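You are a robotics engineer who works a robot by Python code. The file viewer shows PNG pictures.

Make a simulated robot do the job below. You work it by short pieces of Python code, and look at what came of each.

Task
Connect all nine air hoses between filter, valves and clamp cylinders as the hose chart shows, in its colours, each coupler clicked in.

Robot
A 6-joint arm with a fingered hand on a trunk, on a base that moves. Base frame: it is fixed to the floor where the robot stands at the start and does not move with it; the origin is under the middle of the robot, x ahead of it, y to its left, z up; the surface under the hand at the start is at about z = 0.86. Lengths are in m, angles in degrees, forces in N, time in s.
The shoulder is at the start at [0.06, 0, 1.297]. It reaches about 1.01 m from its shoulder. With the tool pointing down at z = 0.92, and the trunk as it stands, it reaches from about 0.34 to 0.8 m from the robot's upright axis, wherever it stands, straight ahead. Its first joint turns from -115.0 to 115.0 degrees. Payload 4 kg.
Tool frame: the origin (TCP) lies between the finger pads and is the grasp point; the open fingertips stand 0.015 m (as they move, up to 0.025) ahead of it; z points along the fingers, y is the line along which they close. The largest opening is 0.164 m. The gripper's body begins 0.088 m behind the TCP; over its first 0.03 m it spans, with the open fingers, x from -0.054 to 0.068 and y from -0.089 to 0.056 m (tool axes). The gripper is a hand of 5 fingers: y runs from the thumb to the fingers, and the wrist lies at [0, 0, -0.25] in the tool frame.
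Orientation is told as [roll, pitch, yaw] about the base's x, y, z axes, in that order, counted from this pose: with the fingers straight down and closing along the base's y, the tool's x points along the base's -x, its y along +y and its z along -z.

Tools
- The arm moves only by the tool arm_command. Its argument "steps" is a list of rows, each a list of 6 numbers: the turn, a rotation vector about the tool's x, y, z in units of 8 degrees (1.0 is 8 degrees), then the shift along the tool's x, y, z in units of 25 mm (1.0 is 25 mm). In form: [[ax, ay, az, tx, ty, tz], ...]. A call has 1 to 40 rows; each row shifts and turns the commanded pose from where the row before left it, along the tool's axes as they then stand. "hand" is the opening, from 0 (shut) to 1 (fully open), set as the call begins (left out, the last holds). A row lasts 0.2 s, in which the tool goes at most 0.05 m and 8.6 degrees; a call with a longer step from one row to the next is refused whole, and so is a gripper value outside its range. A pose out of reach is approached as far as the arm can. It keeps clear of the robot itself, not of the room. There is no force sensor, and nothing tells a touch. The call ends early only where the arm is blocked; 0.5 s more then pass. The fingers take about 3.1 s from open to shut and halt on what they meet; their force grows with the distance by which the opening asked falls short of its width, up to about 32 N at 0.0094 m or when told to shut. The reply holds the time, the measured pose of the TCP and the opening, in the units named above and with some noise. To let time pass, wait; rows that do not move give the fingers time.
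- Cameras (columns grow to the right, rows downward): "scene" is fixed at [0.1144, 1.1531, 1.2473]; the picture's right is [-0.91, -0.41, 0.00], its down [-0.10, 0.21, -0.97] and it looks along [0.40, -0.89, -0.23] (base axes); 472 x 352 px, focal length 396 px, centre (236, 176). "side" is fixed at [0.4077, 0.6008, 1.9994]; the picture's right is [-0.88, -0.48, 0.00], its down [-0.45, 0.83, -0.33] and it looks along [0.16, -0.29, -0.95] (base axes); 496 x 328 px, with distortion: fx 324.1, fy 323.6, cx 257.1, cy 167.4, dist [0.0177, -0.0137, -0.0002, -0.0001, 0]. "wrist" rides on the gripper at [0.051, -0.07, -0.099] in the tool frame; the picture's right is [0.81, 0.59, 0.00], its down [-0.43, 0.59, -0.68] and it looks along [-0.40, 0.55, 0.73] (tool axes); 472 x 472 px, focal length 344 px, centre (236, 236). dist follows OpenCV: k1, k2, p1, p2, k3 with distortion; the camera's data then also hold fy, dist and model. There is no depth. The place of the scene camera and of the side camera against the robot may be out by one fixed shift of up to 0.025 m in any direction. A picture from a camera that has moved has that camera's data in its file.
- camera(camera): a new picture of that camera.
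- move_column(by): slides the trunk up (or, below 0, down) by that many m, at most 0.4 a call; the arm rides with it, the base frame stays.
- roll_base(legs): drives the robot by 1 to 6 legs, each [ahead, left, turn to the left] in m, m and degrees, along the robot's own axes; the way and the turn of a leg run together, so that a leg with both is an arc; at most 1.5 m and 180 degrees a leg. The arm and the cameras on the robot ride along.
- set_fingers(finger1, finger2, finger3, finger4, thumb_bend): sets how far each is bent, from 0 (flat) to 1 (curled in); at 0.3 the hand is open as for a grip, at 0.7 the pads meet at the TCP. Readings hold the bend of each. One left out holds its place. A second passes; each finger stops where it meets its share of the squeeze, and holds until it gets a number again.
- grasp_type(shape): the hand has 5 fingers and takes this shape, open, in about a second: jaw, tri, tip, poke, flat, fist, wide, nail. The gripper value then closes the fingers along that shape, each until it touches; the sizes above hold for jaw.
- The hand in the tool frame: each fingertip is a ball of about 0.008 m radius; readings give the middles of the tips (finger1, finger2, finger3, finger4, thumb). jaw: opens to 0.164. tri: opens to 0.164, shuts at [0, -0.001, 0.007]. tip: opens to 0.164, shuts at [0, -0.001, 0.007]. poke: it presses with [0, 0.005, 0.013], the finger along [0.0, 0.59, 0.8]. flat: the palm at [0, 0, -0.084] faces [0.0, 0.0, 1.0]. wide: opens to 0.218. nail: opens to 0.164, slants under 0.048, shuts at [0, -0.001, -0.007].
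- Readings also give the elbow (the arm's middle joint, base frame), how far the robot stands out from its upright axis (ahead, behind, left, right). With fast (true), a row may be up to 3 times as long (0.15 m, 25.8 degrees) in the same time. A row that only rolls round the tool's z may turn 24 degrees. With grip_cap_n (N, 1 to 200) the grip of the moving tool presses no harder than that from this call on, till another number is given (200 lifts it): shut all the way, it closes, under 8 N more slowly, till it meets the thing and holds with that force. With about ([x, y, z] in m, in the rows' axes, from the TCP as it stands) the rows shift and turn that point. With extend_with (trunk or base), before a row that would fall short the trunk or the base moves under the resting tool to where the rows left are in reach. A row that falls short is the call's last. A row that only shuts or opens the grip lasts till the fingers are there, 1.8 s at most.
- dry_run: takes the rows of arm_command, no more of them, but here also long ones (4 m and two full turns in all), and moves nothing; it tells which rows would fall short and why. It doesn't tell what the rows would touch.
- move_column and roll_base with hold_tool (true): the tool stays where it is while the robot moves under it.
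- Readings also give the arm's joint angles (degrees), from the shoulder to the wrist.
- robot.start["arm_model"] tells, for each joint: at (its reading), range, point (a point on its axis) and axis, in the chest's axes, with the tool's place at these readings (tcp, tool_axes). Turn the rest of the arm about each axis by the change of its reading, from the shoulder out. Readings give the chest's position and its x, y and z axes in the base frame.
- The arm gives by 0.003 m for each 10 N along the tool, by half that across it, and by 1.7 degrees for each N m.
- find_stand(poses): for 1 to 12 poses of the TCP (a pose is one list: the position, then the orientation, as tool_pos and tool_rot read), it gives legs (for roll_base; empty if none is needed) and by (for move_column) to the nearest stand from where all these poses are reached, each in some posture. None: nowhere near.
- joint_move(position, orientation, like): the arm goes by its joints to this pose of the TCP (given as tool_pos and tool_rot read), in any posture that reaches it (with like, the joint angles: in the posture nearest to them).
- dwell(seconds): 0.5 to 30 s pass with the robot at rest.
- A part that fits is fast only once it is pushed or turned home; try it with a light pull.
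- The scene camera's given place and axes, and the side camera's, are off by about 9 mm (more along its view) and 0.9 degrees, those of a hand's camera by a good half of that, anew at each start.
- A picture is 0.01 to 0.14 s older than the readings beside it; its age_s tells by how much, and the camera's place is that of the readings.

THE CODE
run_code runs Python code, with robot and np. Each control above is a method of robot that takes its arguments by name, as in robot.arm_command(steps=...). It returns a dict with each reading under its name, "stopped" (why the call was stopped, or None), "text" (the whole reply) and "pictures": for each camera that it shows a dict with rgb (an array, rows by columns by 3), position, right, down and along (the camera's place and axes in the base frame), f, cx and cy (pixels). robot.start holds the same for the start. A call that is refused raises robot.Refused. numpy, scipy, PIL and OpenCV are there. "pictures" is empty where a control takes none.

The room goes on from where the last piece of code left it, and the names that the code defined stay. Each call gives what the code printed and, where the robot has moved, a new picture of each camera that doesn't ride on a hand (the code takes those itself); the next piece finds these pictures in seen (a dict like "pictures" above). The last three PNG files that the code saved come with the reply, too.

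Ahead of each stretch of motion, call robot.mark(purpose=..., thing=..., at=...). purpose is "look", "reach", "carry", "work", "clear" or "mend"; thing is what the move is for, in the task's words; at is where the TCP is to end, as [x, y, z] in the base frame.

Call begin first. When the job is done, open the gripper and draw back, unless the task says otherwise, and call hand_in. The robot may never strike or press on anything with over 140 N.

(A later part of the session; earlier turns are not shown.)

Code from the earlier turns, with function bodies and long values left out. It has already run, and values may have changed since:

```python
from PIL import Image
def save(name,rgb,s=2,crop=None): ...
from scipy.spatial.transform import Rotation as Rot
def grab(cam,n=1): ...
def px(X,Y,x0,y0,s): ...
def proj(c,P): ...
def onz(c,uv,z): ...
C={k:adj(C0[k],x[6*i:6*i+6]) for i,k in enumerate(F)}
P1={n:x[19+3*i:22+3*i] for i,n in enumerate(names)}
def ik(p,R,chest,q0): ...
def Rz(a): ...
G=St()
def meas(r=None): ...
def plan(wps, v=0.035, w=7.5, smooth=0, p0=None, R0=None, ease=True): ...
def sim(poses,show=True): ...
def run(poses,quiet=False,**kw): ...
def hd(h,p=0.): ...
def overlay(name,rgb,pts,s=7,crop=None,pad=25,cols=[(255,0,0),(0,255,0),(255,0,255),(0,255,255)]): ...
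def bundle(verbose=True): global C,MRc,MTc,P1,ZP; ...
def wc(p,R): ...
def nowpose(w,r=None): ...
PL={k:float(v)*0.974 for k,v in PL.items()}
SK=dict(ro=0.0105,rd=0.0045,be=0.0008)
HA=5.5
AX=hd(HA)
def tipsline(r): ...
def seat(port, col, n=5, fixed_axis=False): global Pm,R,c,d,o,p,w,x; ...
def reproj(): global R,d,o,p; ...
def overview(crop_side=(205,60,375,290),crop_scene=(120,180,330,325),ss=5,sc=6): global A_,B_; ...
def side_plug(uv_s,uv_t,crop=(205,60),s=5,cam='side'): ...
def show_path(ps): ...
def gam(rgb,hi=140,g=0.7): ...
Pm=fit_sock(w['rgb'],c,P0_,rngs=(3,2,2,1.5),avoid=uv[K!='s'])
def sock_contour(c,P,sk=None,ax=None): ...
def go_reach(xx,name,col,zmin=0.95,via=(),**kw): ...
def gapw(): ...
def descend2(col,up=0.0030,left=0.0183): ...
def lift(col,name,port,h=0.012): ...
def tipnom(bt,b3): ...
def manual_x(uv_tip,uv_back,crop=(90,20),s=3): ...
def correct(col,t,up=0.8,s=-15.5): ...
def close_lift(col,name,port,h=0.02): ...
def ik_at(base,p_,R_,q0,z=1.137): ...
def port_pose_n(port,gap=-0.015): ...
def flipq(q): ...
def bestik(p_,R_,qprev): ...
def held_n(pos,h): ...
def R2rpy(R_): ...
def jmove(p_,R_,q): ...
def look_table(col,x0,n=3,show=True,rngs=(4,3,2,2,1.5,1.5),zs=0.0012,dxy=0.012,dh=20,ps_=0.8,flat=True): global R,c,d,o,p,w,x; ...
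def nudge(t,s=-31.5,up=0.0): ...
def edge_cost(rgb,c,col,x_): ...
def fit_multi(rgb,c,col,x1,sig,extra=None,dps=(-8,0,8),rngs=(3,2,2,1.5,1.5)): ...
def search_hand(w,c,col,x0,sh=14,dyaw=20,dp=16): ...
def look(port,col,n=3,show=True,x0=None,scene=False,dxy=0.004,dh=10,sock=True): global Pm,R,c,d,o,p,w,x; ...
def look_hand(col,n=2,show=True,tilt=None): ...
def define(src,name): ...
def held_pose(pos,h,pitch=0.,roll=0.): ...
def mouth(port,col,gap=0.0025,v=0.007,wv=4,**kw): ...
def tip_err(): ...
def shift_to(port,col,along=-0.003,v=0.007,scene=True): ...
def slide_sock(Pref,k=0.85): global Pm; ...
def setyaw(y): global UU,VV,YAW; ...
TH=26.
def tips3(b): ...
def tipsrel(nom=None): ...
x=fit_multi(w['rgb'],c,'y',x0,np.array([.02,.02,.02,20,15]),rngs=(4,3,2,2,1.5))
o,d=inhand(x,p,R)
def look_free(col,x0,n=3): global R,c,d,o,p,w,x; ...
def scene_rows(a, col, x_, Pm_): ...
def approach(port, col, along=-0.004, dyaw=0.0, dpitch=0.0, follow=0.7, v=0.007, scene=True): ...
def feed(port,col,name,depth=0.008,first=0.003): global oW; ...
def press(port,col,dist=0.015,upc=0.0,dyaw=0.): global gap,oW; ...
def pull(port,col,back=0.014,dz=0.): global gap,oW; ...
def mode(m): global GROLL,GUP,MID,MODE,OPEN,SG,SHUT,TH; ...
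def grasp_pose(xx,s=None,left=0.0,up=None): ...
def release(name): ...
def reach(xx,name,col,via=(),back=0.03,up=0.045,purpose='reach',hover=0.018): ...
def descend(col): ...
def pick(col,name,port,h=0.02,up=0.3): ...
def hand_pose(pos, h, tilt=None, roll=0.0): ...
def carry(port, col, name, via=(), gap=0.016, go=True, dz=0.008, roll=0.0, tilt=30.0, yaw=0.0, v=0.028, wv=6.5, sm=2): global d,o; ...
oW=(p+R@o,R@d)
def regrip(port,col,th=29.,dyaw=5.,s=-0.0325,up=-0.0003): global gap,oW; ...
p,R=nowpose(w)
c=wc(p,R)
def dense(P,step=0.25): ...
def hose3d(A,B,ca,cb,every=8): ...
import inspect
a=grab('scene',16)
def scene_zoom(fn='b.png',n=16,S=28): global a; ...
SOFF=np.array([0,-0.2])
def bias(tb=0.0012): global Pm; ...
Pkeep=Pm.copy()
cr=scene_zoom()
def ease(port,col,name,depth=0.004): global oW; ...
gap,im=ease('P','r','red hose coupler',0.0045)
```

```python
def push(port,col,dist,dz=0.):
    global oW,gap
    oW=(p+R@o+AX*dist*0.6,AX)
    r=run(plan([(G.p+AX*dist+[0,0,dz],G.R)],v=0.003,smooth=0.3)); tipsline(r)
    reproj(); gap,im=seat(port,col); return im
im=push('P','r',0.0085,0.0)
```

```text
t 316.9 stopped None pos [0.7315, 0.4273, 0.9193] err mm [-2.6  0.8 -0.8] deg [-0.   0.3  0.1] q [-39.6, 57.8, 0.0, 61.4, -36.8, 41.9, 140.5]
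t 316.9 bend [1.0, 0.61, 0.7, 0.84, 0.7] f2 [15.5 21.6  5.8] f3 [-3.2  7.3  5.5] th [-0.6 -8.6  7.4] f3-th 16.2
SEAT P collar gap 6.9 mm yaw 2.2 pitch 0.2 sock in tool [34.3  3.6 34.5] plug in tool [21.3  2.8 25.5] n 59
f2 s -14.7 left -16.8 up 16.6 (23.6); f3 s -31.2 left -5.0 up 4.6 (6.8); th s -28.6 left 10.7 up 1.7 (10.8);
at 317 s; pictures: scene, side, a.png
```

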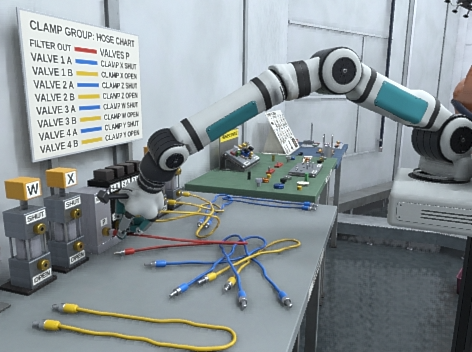

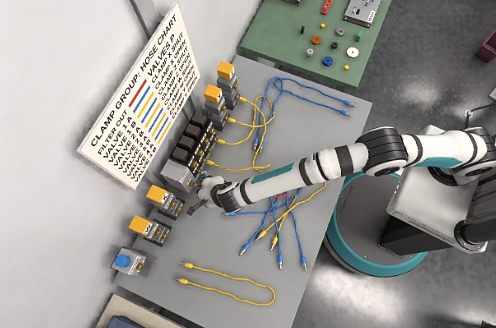

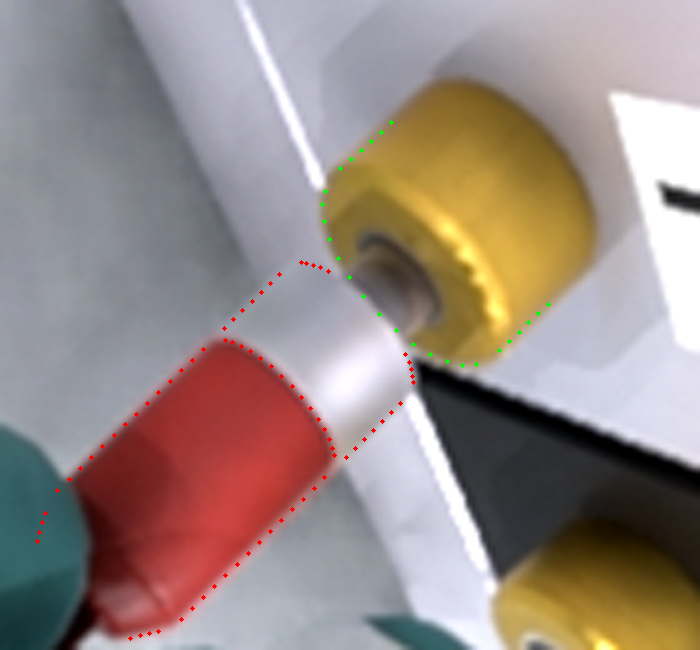

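```python
HALF=dict(finger3=0.675,thumb_bend=0.678)
r=robot.set_fingers(**HALF); G.last=r; tipsline(r)
oW=(p+R@o,R@d); reproj(); gap,im0=seat('P','r',n=3)
if gap<0.010:
    im=regrip('P','r',th=29.,dyaw=3.); Image.fromarray(np.hstack([im0,im])).save('a.png')
```

```text
t 317.9 bend [1.0, 0.61, 0.67, 0.84, 0.68] f2 [15.5 21.6  5.8] f3 [-7.1 12.6  7.1] th [  0.3 -11.6   4.6] f3-th 25.4
SEAT P collar gap 6.8 mm yaw 1.6 pitch 1.1 sock in tool [32.   3.4 33.6] plug in tool [18.9  2.2 24.8] n 58
f2 s -11.9 left -17.4 up 17.4 (24.6); f3 s -30.8 left -11.7 up 3.2 (12.1); th s -27.1 left 13.4 up 5.0 (14.4); 
t 319.1 stopped None pos [0.7298, 0.4241, 0.9147] err mm [-0.9  0.4 -2.3] deg [ 0.   0.  -0.1] q [-36.5, 55.5, 0.0, 64.4, -22.9, 36.3, 116.1]
SEAT P collar gap 7.2 mm yaw 1.5 pitch 0.6 sock in tool [37.4 14.4 30.5] plug in tool [24.4  9.2 22.3] n 62
f2 s -11.6 left -14.8 up 12.3 (19.2); f3 s -32.4 left -13.6 up -0.4 (13.6); th s -34.5 left 11.6 up 1.6 (11.7); 
t 320.1 bend [1.0, 0.61, 0.68, 0.84, 0.7] f2 [15.5 21.6  5.8] f3 [-5.8  8.3  6.9] th [ -0.3 -10.1   7. ] f3-th 19.2
SEAT P collar gap 7.3 mm yaw 2.1 pitch 1.0 sock in tool [38.  14.6 31.4] plug in tool [24.7  9.6 23.4] n 64
f2 s -12.5 left -14.3 up 13.2 (19.5); f3 s -33.6 left -8.4 up 0.9 (8.5); th s -34.1 left 10.8 up 0.6 (10.8);
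at 320 s; pictures: scene, side, a.png
```

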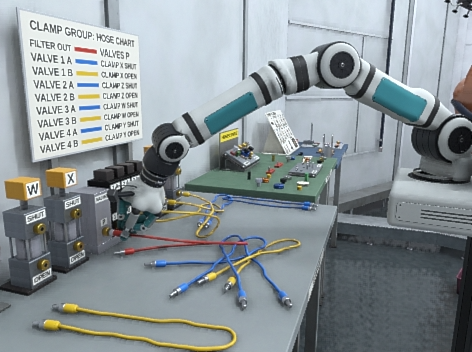

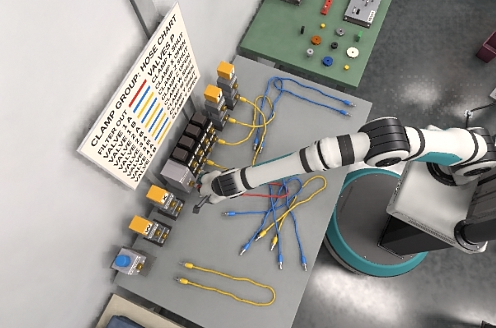

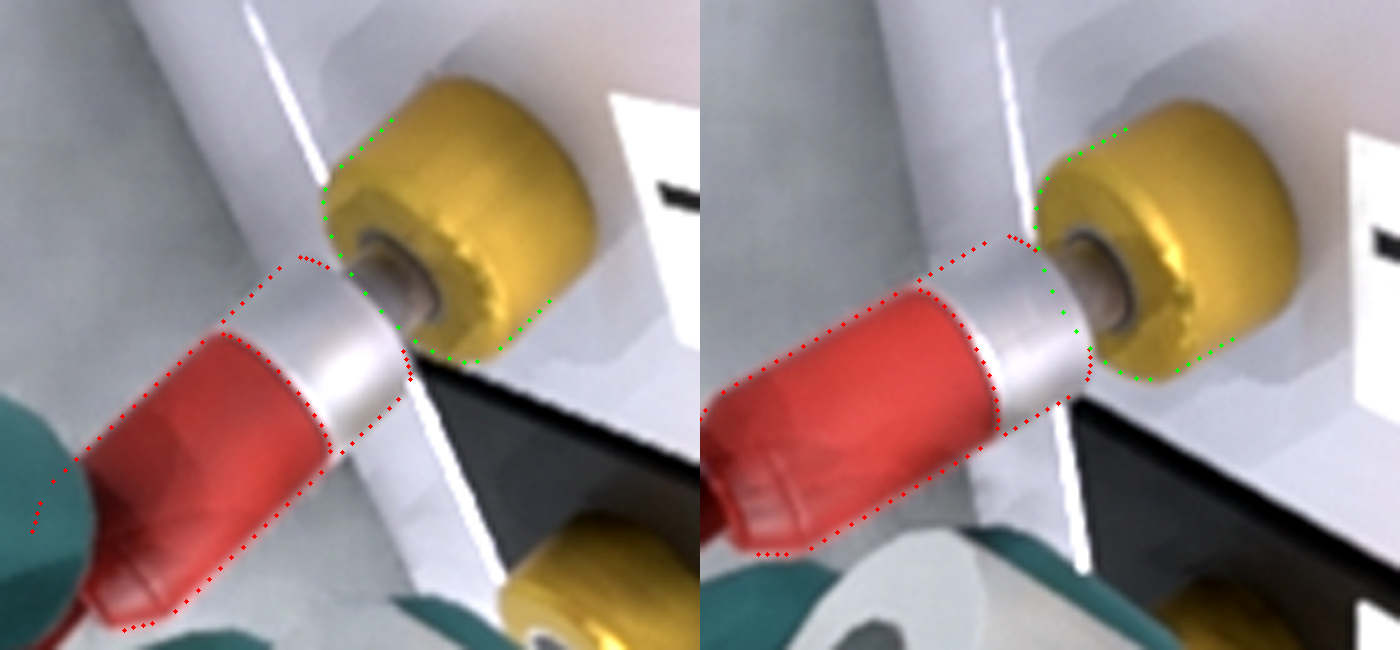

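```python
im=press('P','r',dist=0.0195,upc=-0.0003); lag=(G.p-meas()[0])@AX; print('lag',lag)
```

```text
t 325.6 stopped None pos [0.7426, 0.4281, 0.9163] err mm [-7.5  2.6 -0.4] deg [-0.2  0.7 -0.1] q [-35.8, 58.4, 0.0, 59.0, -20.5, 39.0, 113.0]
t 325.6 bend [1.0, 0.61, 0.68, 0.84, 0.73] f2 [15.5 21.6  5.8] f3 [-8.1  8.1  6.6] th [-0.3 -9.4  7.9] f3-th 19.2
SEAT P collar gap 0.8 mm yaw 1.9 pitch 1.8 sock in tool [26.7 12.5 25.3] plug in tool [18.4  9.6 20.9] n 46
f2 s -5.7 left -12.4 up 13.9 (18.6); f3 s -29.2 left -7.1 up 1.3 (7.2); th s -27.1 left 12.0 up 1.0 (12.0); 
lag 0.007187249547330633
at 326 s; pictures: scene, side, a.png
```

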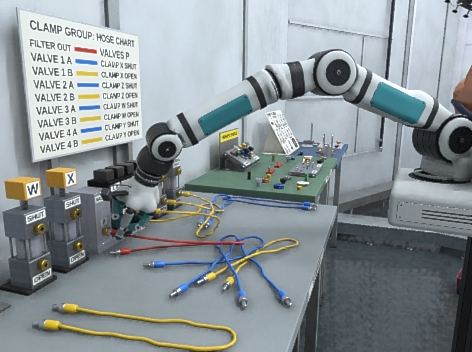

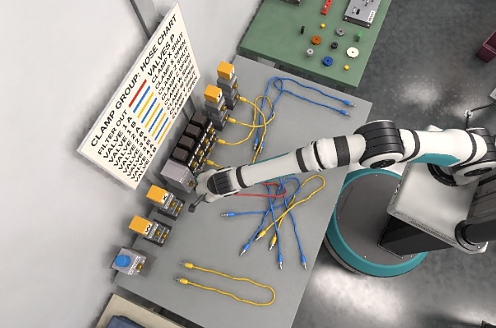

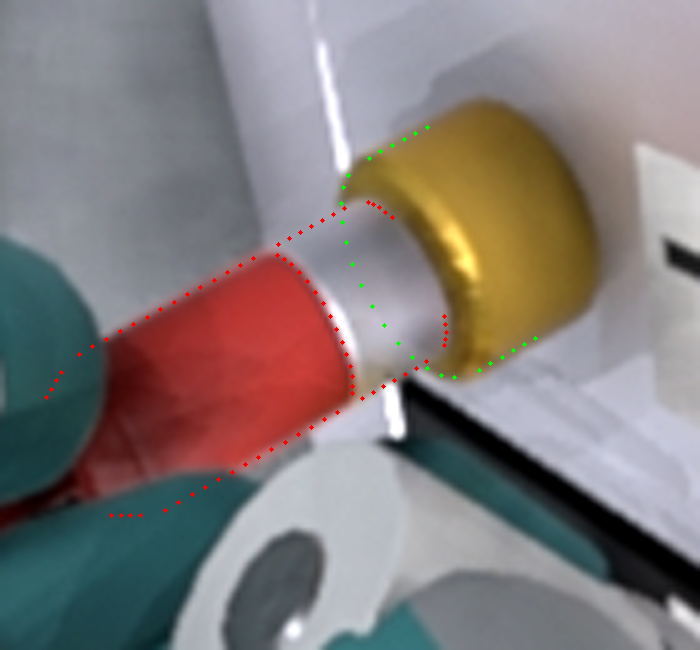

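```python
im=pull('P','r',back=lag+0.008); Image.fromarray(im).save('b.png'); overview()
```

```text
t 326.9 stopped None pos [0.7368, 0.4244, 0.9169] err mm [1.9 0.3 0.2] deg [ 0.2 -0.  -0.3] q [-36.2, 56.2, 0.0, 62.8, -22.4, 36.8, 115.4]
t 326.9 bend [1.0, 0.61, 0.71, 0.84, 0.7] f2 [15.5 21.6  5.8] f3 [-1.5  6.4  5.6] th [  0.2 -10.2   6.8] f3-th 16.7
SEAT P collar gap 1.0 mm yaw 2.0 pitch 0.4 sock in tool [30.7 11.3 29.1] plug in tool [22.6  8.3 23.9] n 57
f2 s -10.9 left -15.0 up 14.6 (20.9); f3 s -29.4 left -5.9 up 4.7 (7.6); th s -32.0 left 10.4 up 2.0 (10.5); 
scene crop (120, 180, 330, 325) 6 side crop (205, 60, 375, 290) 5
at 327 s; pictures: scene, side, b.png, sc.png, sd.png
```

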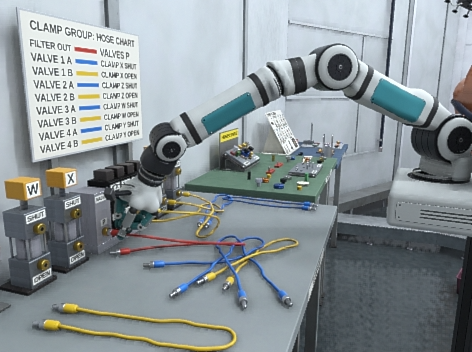

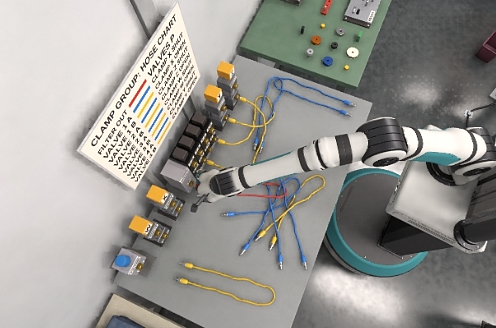

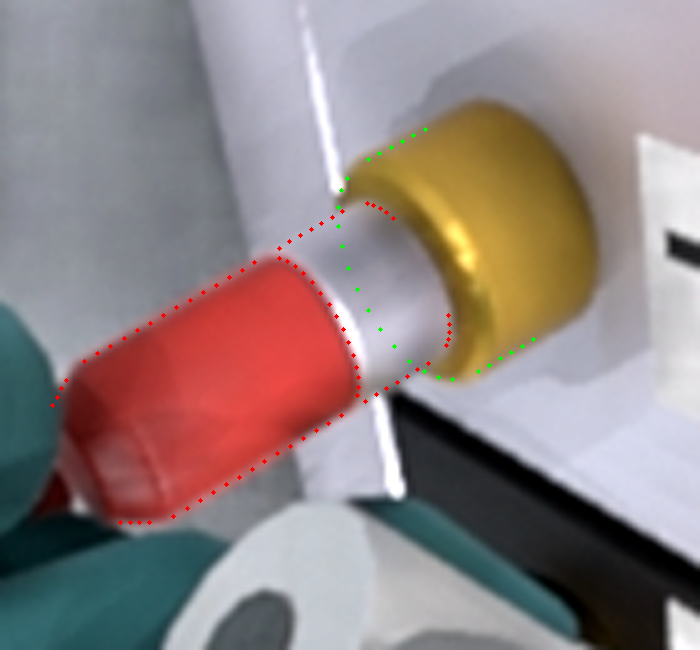

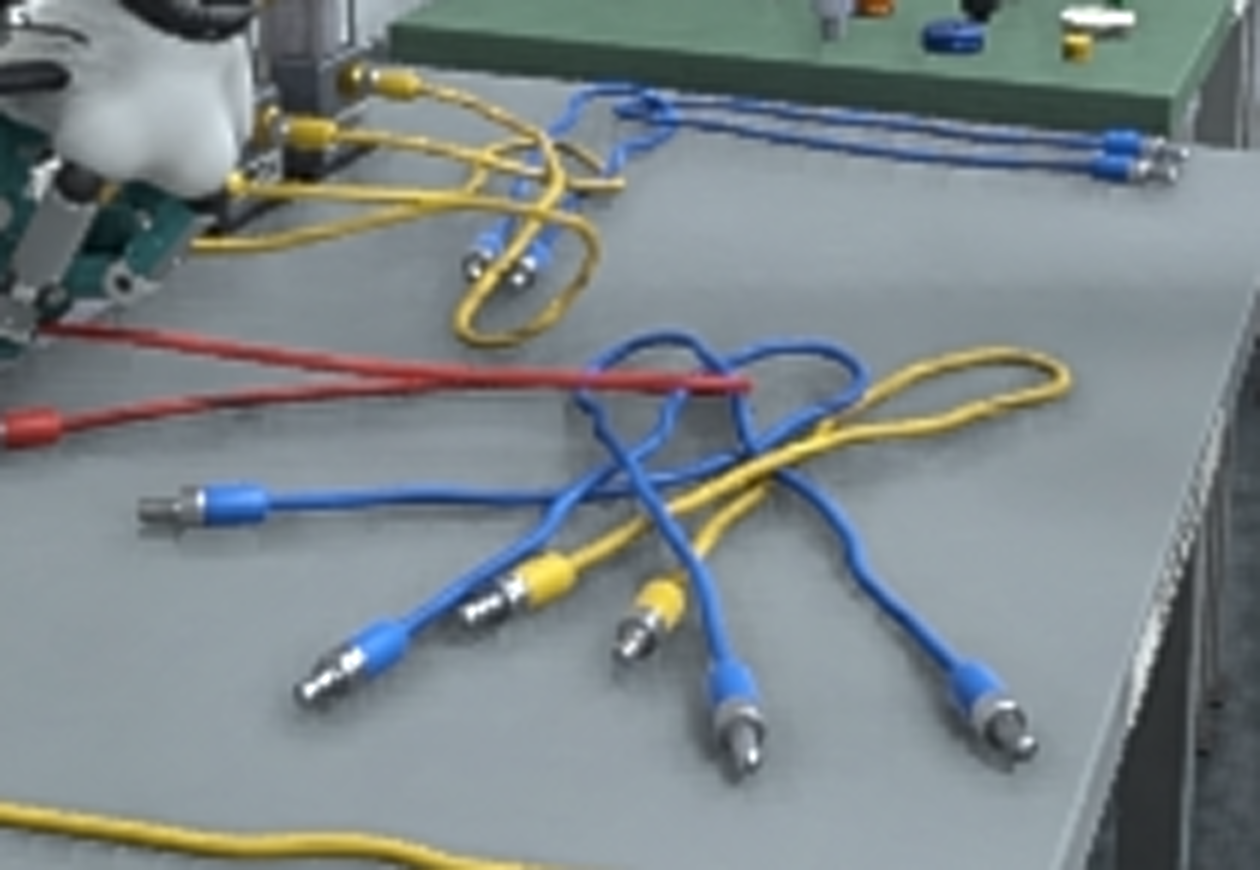

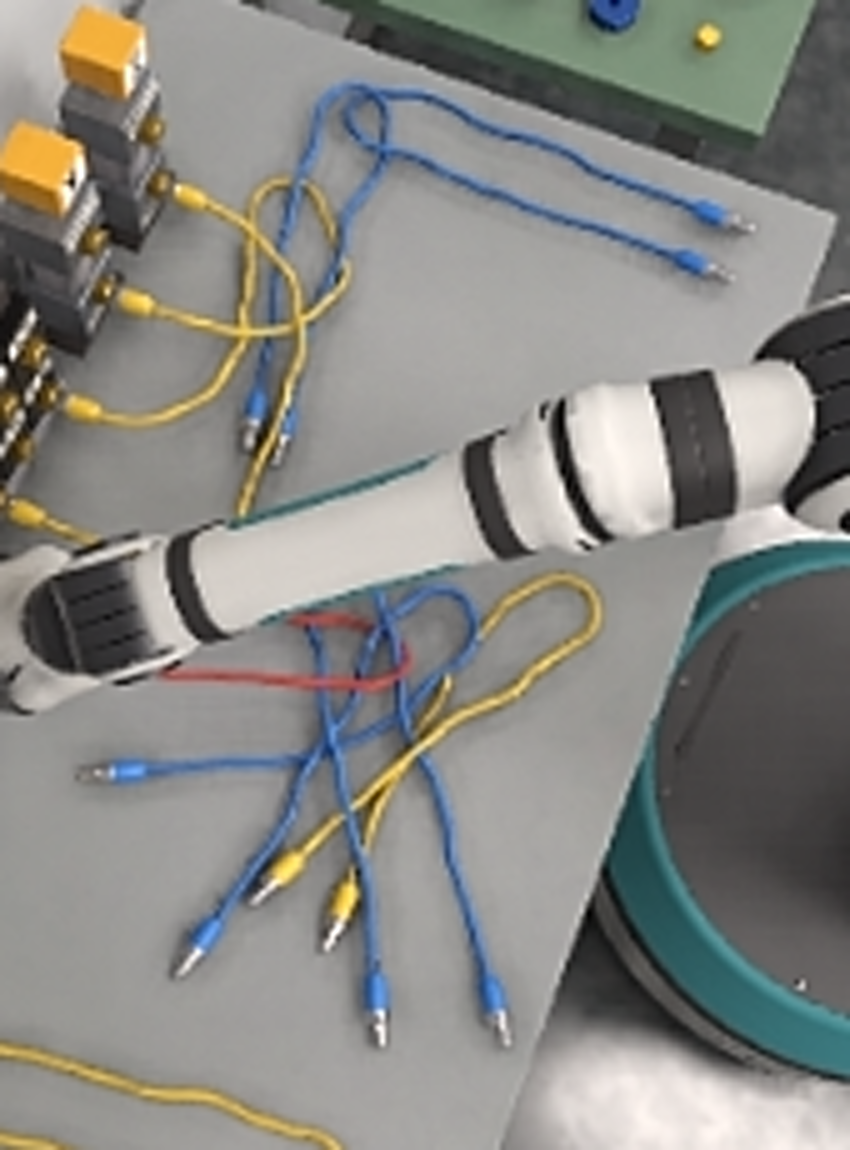

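```python
a=grab('scene',8); save('a.png',a['rgb'],12,(90,205,190,280)); w=grab('wrist',3); save('b.png',w['rgb'],2)
print(G.last['joint angles'], G.last.keys())
```

```text
[-36.2, 56.2, 0.0, 62.8, -22.4, 36.8, 115.4] dict_keys(['stopped', 'text', 'clock', 'tool_pos', 'tool_rot', 'gripper_width', 'shape', 'bend', 'fingertips', 'joint angles', 'elbow', "joints allow a turn about the tool's z of", 'trunk travel left (down, up)', 'robot x, y, heading', 'stands out', 'chest position', 'chest axes', 'pictures'])
at 327 s; pictures: a.png, b.png
```

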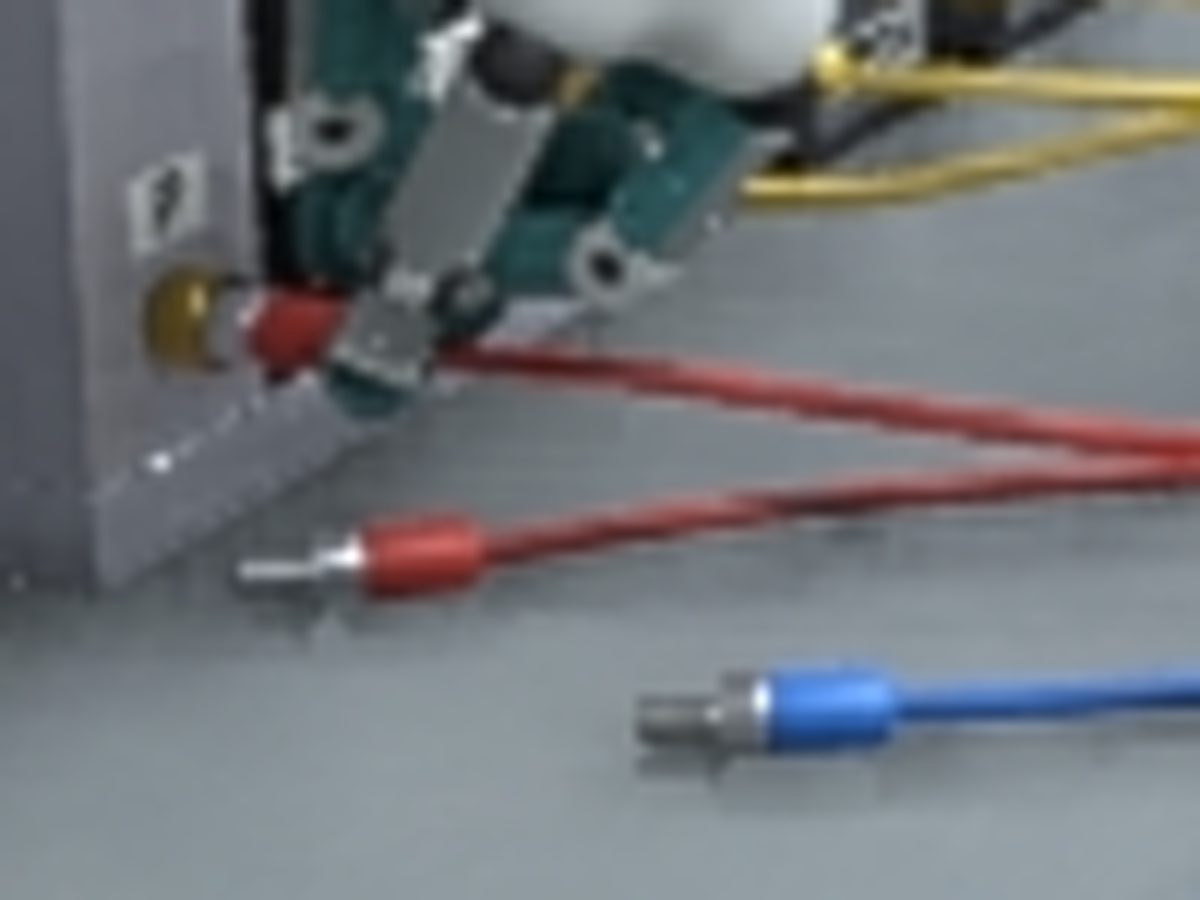

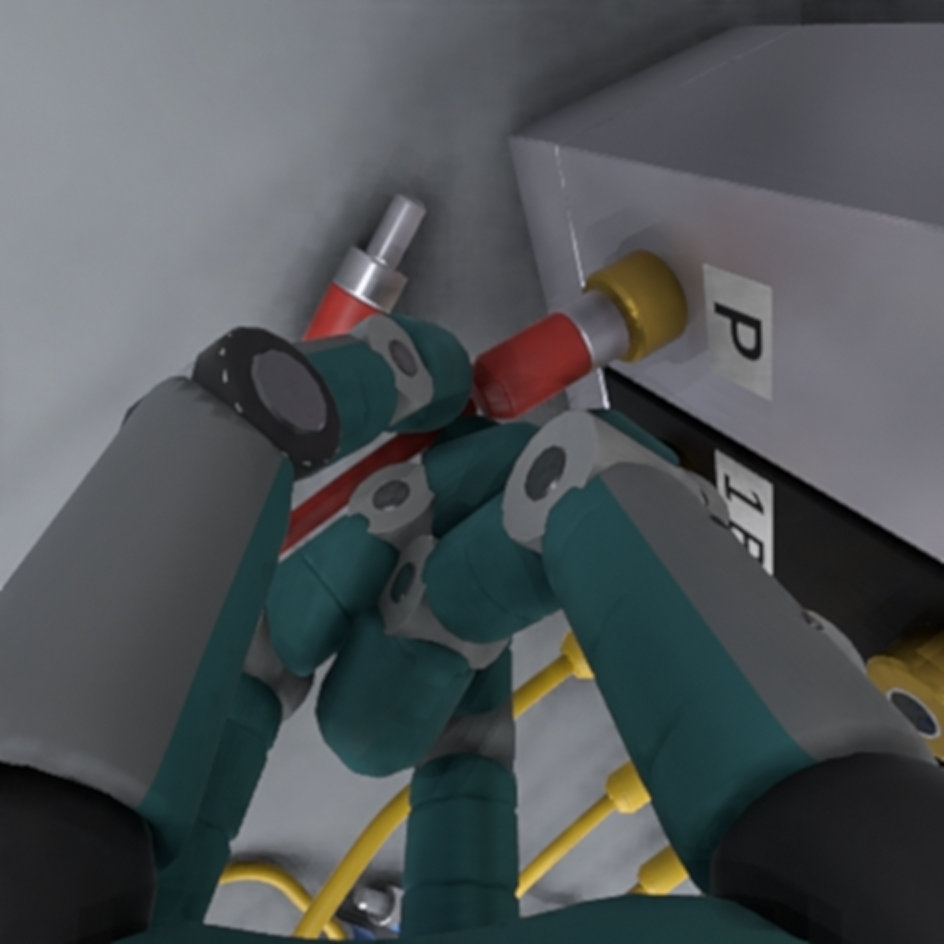

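```python
p,R=nowpose(w); c=wc(p,R)
tp=onz(c,np.array([408,203.])/2,ZP); cf=onz(c,np.array([352,300.])/2,ZP); print(tp,cf,np.degrees(np.arctan2(*(tp-cf)[[1,0]])))
xx=side_plug((425,553),(240,572),crop=(90,205),s=12,cam='scene')
for uv in [(490,548),(700,515),(900,492),(1150,470)]: print('R2 strand',onz(C['scene'],px(*uv,90,205,12),0.866).round(3))
for uv in [(165,672),(280,682),(370,688),(405,665),(380,630),(300,620)]: print('U',onz(C['side'],px(*uv,205,60,5),0.88).round(3))
for uv in [(450,352),(600,370),(800,400),(1000,425),(1190,442)]:
    print('R1 strand',[onz(C['scene'],px(*uv,90,205,12),z).round(3) for z in (0.91,0.90,0.89)])
print(onz(c,np.array([290,525.])/2,0.908),onz(c,np.array([400,450.])/2,0.909))
```

```text
[0.75565009 0.45519777 0.8685479 ] [0.73665611 0.43890423 0.8685479 ] 40.62386761369428
plug [ 0.7391  0.4377  0.8685 41.4606  0.    ] L 0.035
R2 strand [0.725 0.418 0.866]
R2 strand [0.697 0.386 0.866]
R2 strand [0.667 0.358 0.866]
R2 strand [0.627 0.325 0.866]
U [0.627 0.38  0.88 ]
U [0.552 0.347 0.88 ]
U [0.494 0.32  0.88 ]
U [0.48  0.293 0.88 ]
U [0.508 0.279 0.88 ]
U [0.562 0.3   0.88 ]
R1 strand [array([0.726, 0.425, 0.91 ]), array([0.743, 0.405, 0.9  ]), array([0.761, 0.384, 0.89 ])]
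R1 strand [array([0.693, 0.42 , 0.91 ]), array([0.71 , 0.399, 0.9  ]), array([0.727, 0.379, 0.89 ])]
R1 strand [array([0.649, 0.416, 0.91 ]), array([0.664, 0.395, 0.9  ]), array([0.68 , 0.374, 0.89 ])]
R1 strand [array([0.607, 0.409, 0.91 ]), array([0.621, 0.388, 0.9  ]), array([0.636, 0.368, 0.89 ])]
R1 strand [array([0.57 , 0.401, 0.91 ]), array([0.584, 0.38 , 0.9  ]), array([0.597, 0.358, 0.89 ])]
[0.70226807 0.41700032 0.908     ] [0.72740247 0.42294489 0.909     ]
at 327 s; pictures: none, as the robot has not moved
```

```python
print(G.last['stands out'],G.last['robot x, y, heading'],G.last['chest position'],G.last['trunk travel left (down, up)'])
def reach_from(chest,pose,q0=(0,40,0,90,-30,30,120)):
    q,e=ik(pose[0]-np.array(chest),pose[1],np.zeros(3),np.array(q0,float)); return q.round(0),round(e,2)
for ch in ([0.027,0.33,1.137],[0.027,0.33,1.09]):
    print(ch)
    for k in ['F','WS','WO','XS','XO','A1','B1','A2','A3','B3','A4','YS','ZS']:
        az=np.degrees(np.arctan2(P1[k][1]-ch[1],P1[k][0]-ch[0]))
        print(k,[reach_from(np.array(ch)-np.array([0.06,0,1.137])+np.array(G.last['chest position']),hand_pose(P1[k]-AX*0.03,HA+dy,t),q0=(-az,45,0,80,-np.clip(2*(az-5),-60,60),25,90+np.clip(2*(az-5),-60,60))) for dy,t in ((3,29),(0,38))])
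a=grab('scene',4); save('a.png',a['rgb'],3); b=grab('side',4); save('b.png',b['rgb'],3)
```

```text
[0.78, 0.308, 0.532, 0.308] [0.0001, 0.0016, -0.1] [0.0032, 0.0024, 1.1371] [-0.665, 0.325]
[0.027, 0.33, 1.137]
F [(array([-34.,  51.,   0.,  62., -18.,  42., 108.]), np.float64(0.0)), (array([-36.,  48.,   0.,  71., -35.,  33., 127.]), np.float64(0.0))]
WS [(array([-25.,  43.,   0.,  76., -14.,  34.,  99.]), np.float64(0.0)), (array([-27.,  40.,   0.,  84., -34.,  24., 121.]), np.float64(0.0))]
WO [(array([-25.,  49.,   0.,  77., -18.,  27., 103.]), np.float64(0.0)), (array([-27.,  47.,   0.,  85., -46.,  18., 134.]), np.float64(0.0))]
XS [(array([-17.,  39.,   0.,  83.,  -8.,  30.,  86.]), np.float64(0.0)), (array([-18.,  36.,   0.,  91., -26.,  17., 107.]), np.float64(0.0))]
XO [(array([-16.,  45.,   0.,  84., -10.,  23.,  88.]), np.float64(0.0)), (array([-18.,  43.,   0.,  92., -43.,  11., 124.]), np.float64(0.0))]
A1 [(array([-3., 37.,  0., 86.,  6., 29., 62.]), np.float64(0.0)), (array([-3., 34.,  0., 94.,  6., 14., 64.]), np.float64(0.0))]
B1 [(array([-3., 43.,  0., 87.,  8., 21., 60.]), np.float64(0.0)), (array([-3., 41.,  0., 95., 14.,  6., 57.]), np.float64(0.0))]
A2 [(array([ 2., 38.,  0., 85., 10., 30., 55.]), np.float64(0.0)), (array([ 1., 34.,  0., 94., 17., 15., 50.]), np.float64(0.0))]
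A3 [(array([ 6., 39.,  0., 83., 13., 31., 48.]), np.float64(0.0)), (array([ 6., 35.,  0., 92., 25., 17., 39.]), np.float64(0.0))]
B3 [(array([ 6., 45.,  0., 84., 17., 24., 44.]), np.float64(0.0)), (array([ 6., 42.,  0., 92., 42., 10., 22.]), np.float64(0.0))]
A4 [(array([10., 40.,  0., 80., 16., 33., 42.]), np.float64(0.0)), (array([10., 37.,  0., 89., 30., 19., 31.]), np.float64(0.0))]
YS [(array([18., 46.,  0., 71., 20., 39., 33.]), np.float64(0.0)), (array([18., 42.,  0., 81., 35., 26., 21.]), np.float64(0.0))]
ZS [(array([25., 54.,  0., 55., 21., 48., 27.]), np.float64(0.0)), (array([26., 49.,  0., 68., 35., 34., 16.]), np.float64(0.0))]
[0.027, 0.33, 1.09]
F [(array([-34.,  48.,   0.,  59., -17.,  47., 106.]), np.float64(0.0)), (array([-36.,  44.,   0.,  69., -31.,  37., 123.]), np.float64(0.0))]
WS [(array([-25.,  40.,   0.,  74., -13.,  39.,  97.]), np.float64(0.0)), (array([-27.,  36.,   0.,  83., -29.,  28., 115.]), np.float64(0.0))]
WO [(array([-25.,  45.,   0.,  76., -15.,  32., 100.]), np.float64(0.0)), (array([-27.,  42.,   0.,  85., -38.,  21., 125.]), np.float64(0.0))]
XS [(array([-17.,  35.,   0.,  81.,  -7.,  35.,  85.]), np.float64(0.0)), (array([-18.,  32.,   0.,  90., -21.,  22., 101.]), np.float64(0.0))]
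XO [(array([-16.,  41.,   0.,  84.,  -9.,  27.,  87.]), np.float64(0.0)), (array([-18.,  38.,   0.,  92., -31.,  15., 112.]), np.float64(0.0))]
A1 [(array([-3., 34.,  0., 84.,  5., 34., 63.]), np.float64(0.0)), (array([-3., 30.,  0., 93.,  4., 19., 66.]), np.float64(0.0))]
B1 [(array([-3., 39.,  0., 86.,  6., 26., 61.]), np.float64(0.0)), (array([-3., 36.,  0., 95.,  8., 11., 62.]), np.float64(0.0))]
A2 [(array([ 2., 34.,  0., 83.,  9., 35., 56.]), np.float64(0.0)), (array([ 1., 31.,  0., 92., 12., 20., 55.]), np.float64(0.0))]
A3 [(array([ 6., 35.,  0., 81., 12., 36., 50.]), np.float64(0.0)), (array([ 6., 32.,  0., 91., 19., 22., 45.]), np.float64(0.0))]
B3 [(array([ 6., 41.,  0., 84., 15., 28., 47.]), np.float64(0.0)), (array([ 6., 38.,  0., 92., 29., 14., 34.]), np.float64(0.0))]
A4 [(array([10., 37.,  0., 78., 14., 38., 44.]), np.float64(0.0)), (array([10., 33.,  0., 88., 24., 24., 37.]), np.float64(0.0))]
YS [(array([18., 43.,  0., 69., 18., 43., 35.]), np.float64(0.0)), (array([18., 38.,  0., 80., 30., 30., 26.]), np.float64(0.0))]
ZS [(array([25., 52.,  0., 53., 20., 52., 29.]), np.float64(0.0)), (array([26., 46.,  0., 66., 31., 38., 21.]), np.float64(0.0))]
at 327 s; pictures: a.png, b.png
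```

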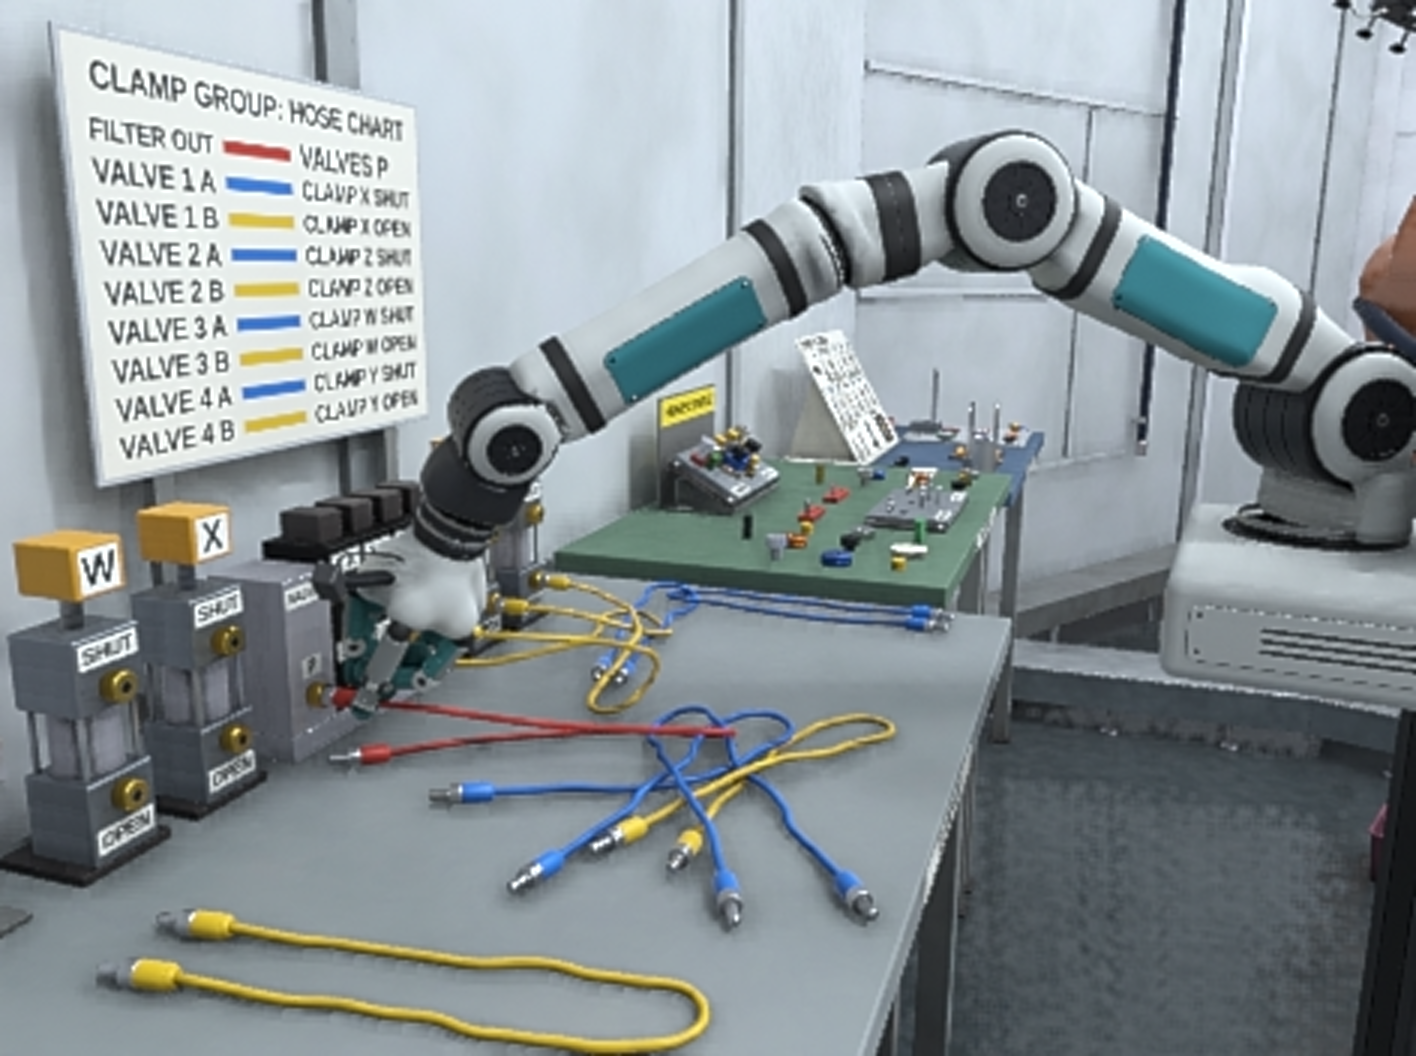

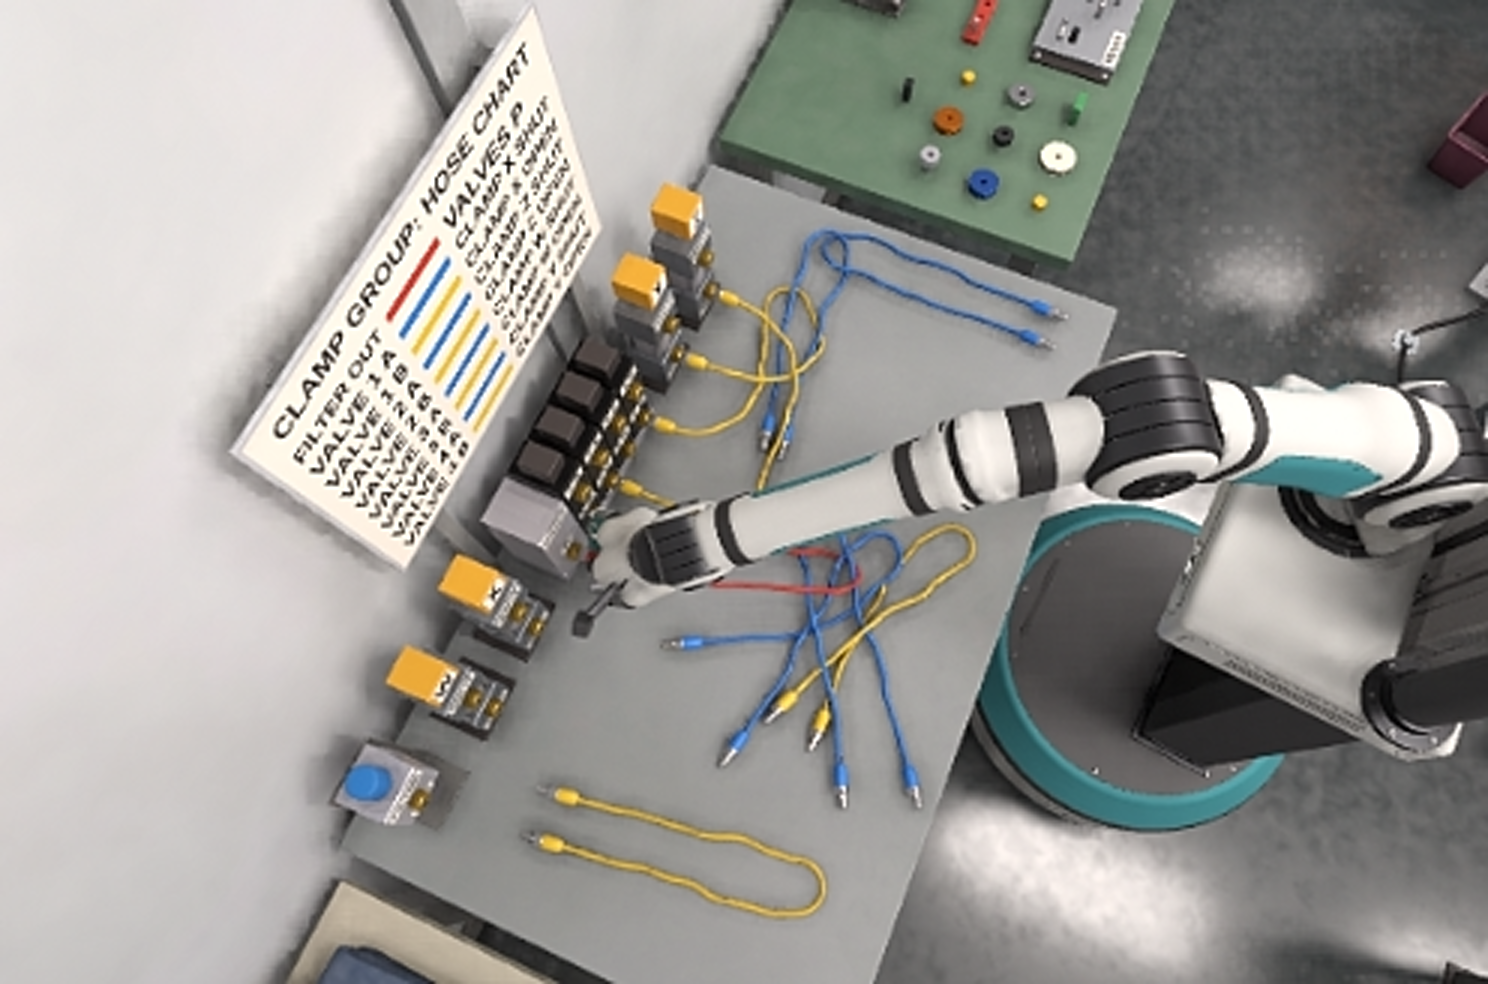

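```python
release('red hose coupler')
Q1=np.array([0.675,0.367,0.869])
pq,Rq=hand_pose(Q1+[0,0,0.09],43,TH)
robot.mark(purpose='reach',thing='red hose',at=[float(v) for v in hand_pose(Q1,43,TH)[0]])
ps=plan([(G.p-AX*0.006+[0,0,0.025],G.R,0.012),(G.p-AX*0.03+[0,-0.005,0.05],G.R,0.02),(pq,Rq)],v=0.025,w=7,smooth=1.5); Q,e=sim(ps); show_path(ps)
r=run(ps); tipsline(r)
r=robot.roll_base(legs=[[-0.036,0.33,0]],hold_tool=True); print(r['text']); G.last=r
print((meas(r)[0]-G.p)*1e3)
```

```text
t 328.4 bend [1.0, 0.61, 0.66, 0.84, 0.66] f2 [15.5 21.6  5.8] f3 [-9.  12.9  6.1] th [ -0.6 -16.8   5.9] f3-th 30.9
rows 11 min [-37.  38.   0.  63. -22.  27.  46.] max [-28.  56.   0.  87.  15.  38. 116.] end [-28.  38.   0.  87.  15.  28.  46.] err 0.0 maxstep 15.1
[[ 0.734  0.424  0.92   8.274]
 [ 0.717  0.42   0.954  8.274]
 [ 0.693  0.397  0.967 21.729]
 [ 0.677  0.37   0.967 40.819]]
t 331.0 stopped None pos [0.6744, 0.3671, 0.9655] err mm [-0.3  0.6 -1.1] deg [ 0.  -0.2 -0.1] q [-28.5, 38.0, 0.0, 87.6, 14.6, 27.6, 46.1]
t 331.0 bend [1.0, 0.61, 0.66, 0.84, 0.66] f2 [15.5 21.6  5.8] f3 [-9.  12.9  6.1] th [ -0.6 -16.8   5.9] f3-th 30.9
clock: 338.1
tool_pos: [0.674, 0.3633, 0.9665]
tool_rot: [9.5, 26.6, -116.8]
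gripper_width: 0.0466
shape: fingers
bend: [1.0, 0.61, 0.66, 0.84, 0.66]
fingertips: [[-0.0193, 0.0064, -0.0473], [0.0155, 0.0216, 0.0058], [-0.009, 0.0129, 0.0061], [0.0122, 0.0039, -0.0165], [-0.0006, -0.0168, 0.0059]]
joint angles: [4.4, 33.0, 0.0, 95.9, 35.7, 36.5, -1.8]
elbow: [0.2468, 0.3102, 1.4141]
trunk travel left (down, up): [-0.665, 0.325]
robot x, y, heading: [-0.0344, 0.3295, 0.2]
stands out: [0.764, 0.317, 0.308, 0.308]
chest position: [-0.0329, 0.3233, 1.1363]
chest axes: [[1.0, 0.0013, -0.0018], [-0.0013, 1.0, -0.0006], [0.0018, 0.0006, 1.0]]
[-0.69937312 -3.21454416 -0.13504788]
at 338 s; pictures: scene, side
```

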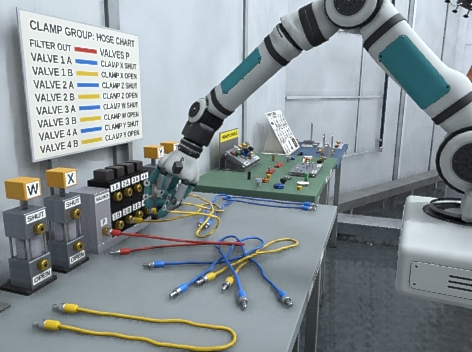

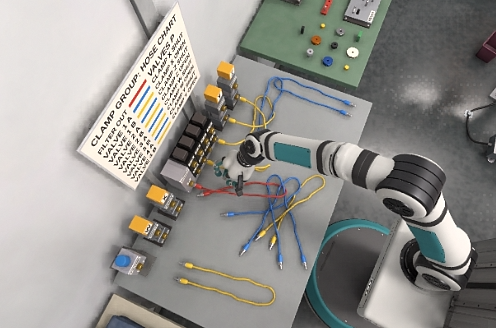

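```python
w=grab('wrist',8); p,R=nowpose(w); c=wc(p,R); print(p,np.degrees(Rot.from_matrix(R@G.R.T).as_rotvec()).round(2))
G.p,G.R=p.copy(),R.copy()
pts=[sock_contour(c,P1[k])[0] for k in ('P','XO','B1','A1')]
overlay('a.png',w['rgb'],pts,s=3,crop=(0,0,472,472))
a=grab('scene',8); save('b.png',a['rgb'],9,(90,200,250,280))
```

```text
[0.67409497 0.36371184 0.96599955] [ 0.11 -0.09  0.03]
a.png crop (0, 0, 472, 472) s 3
at 338 s; pictures: a.png, b.png
```

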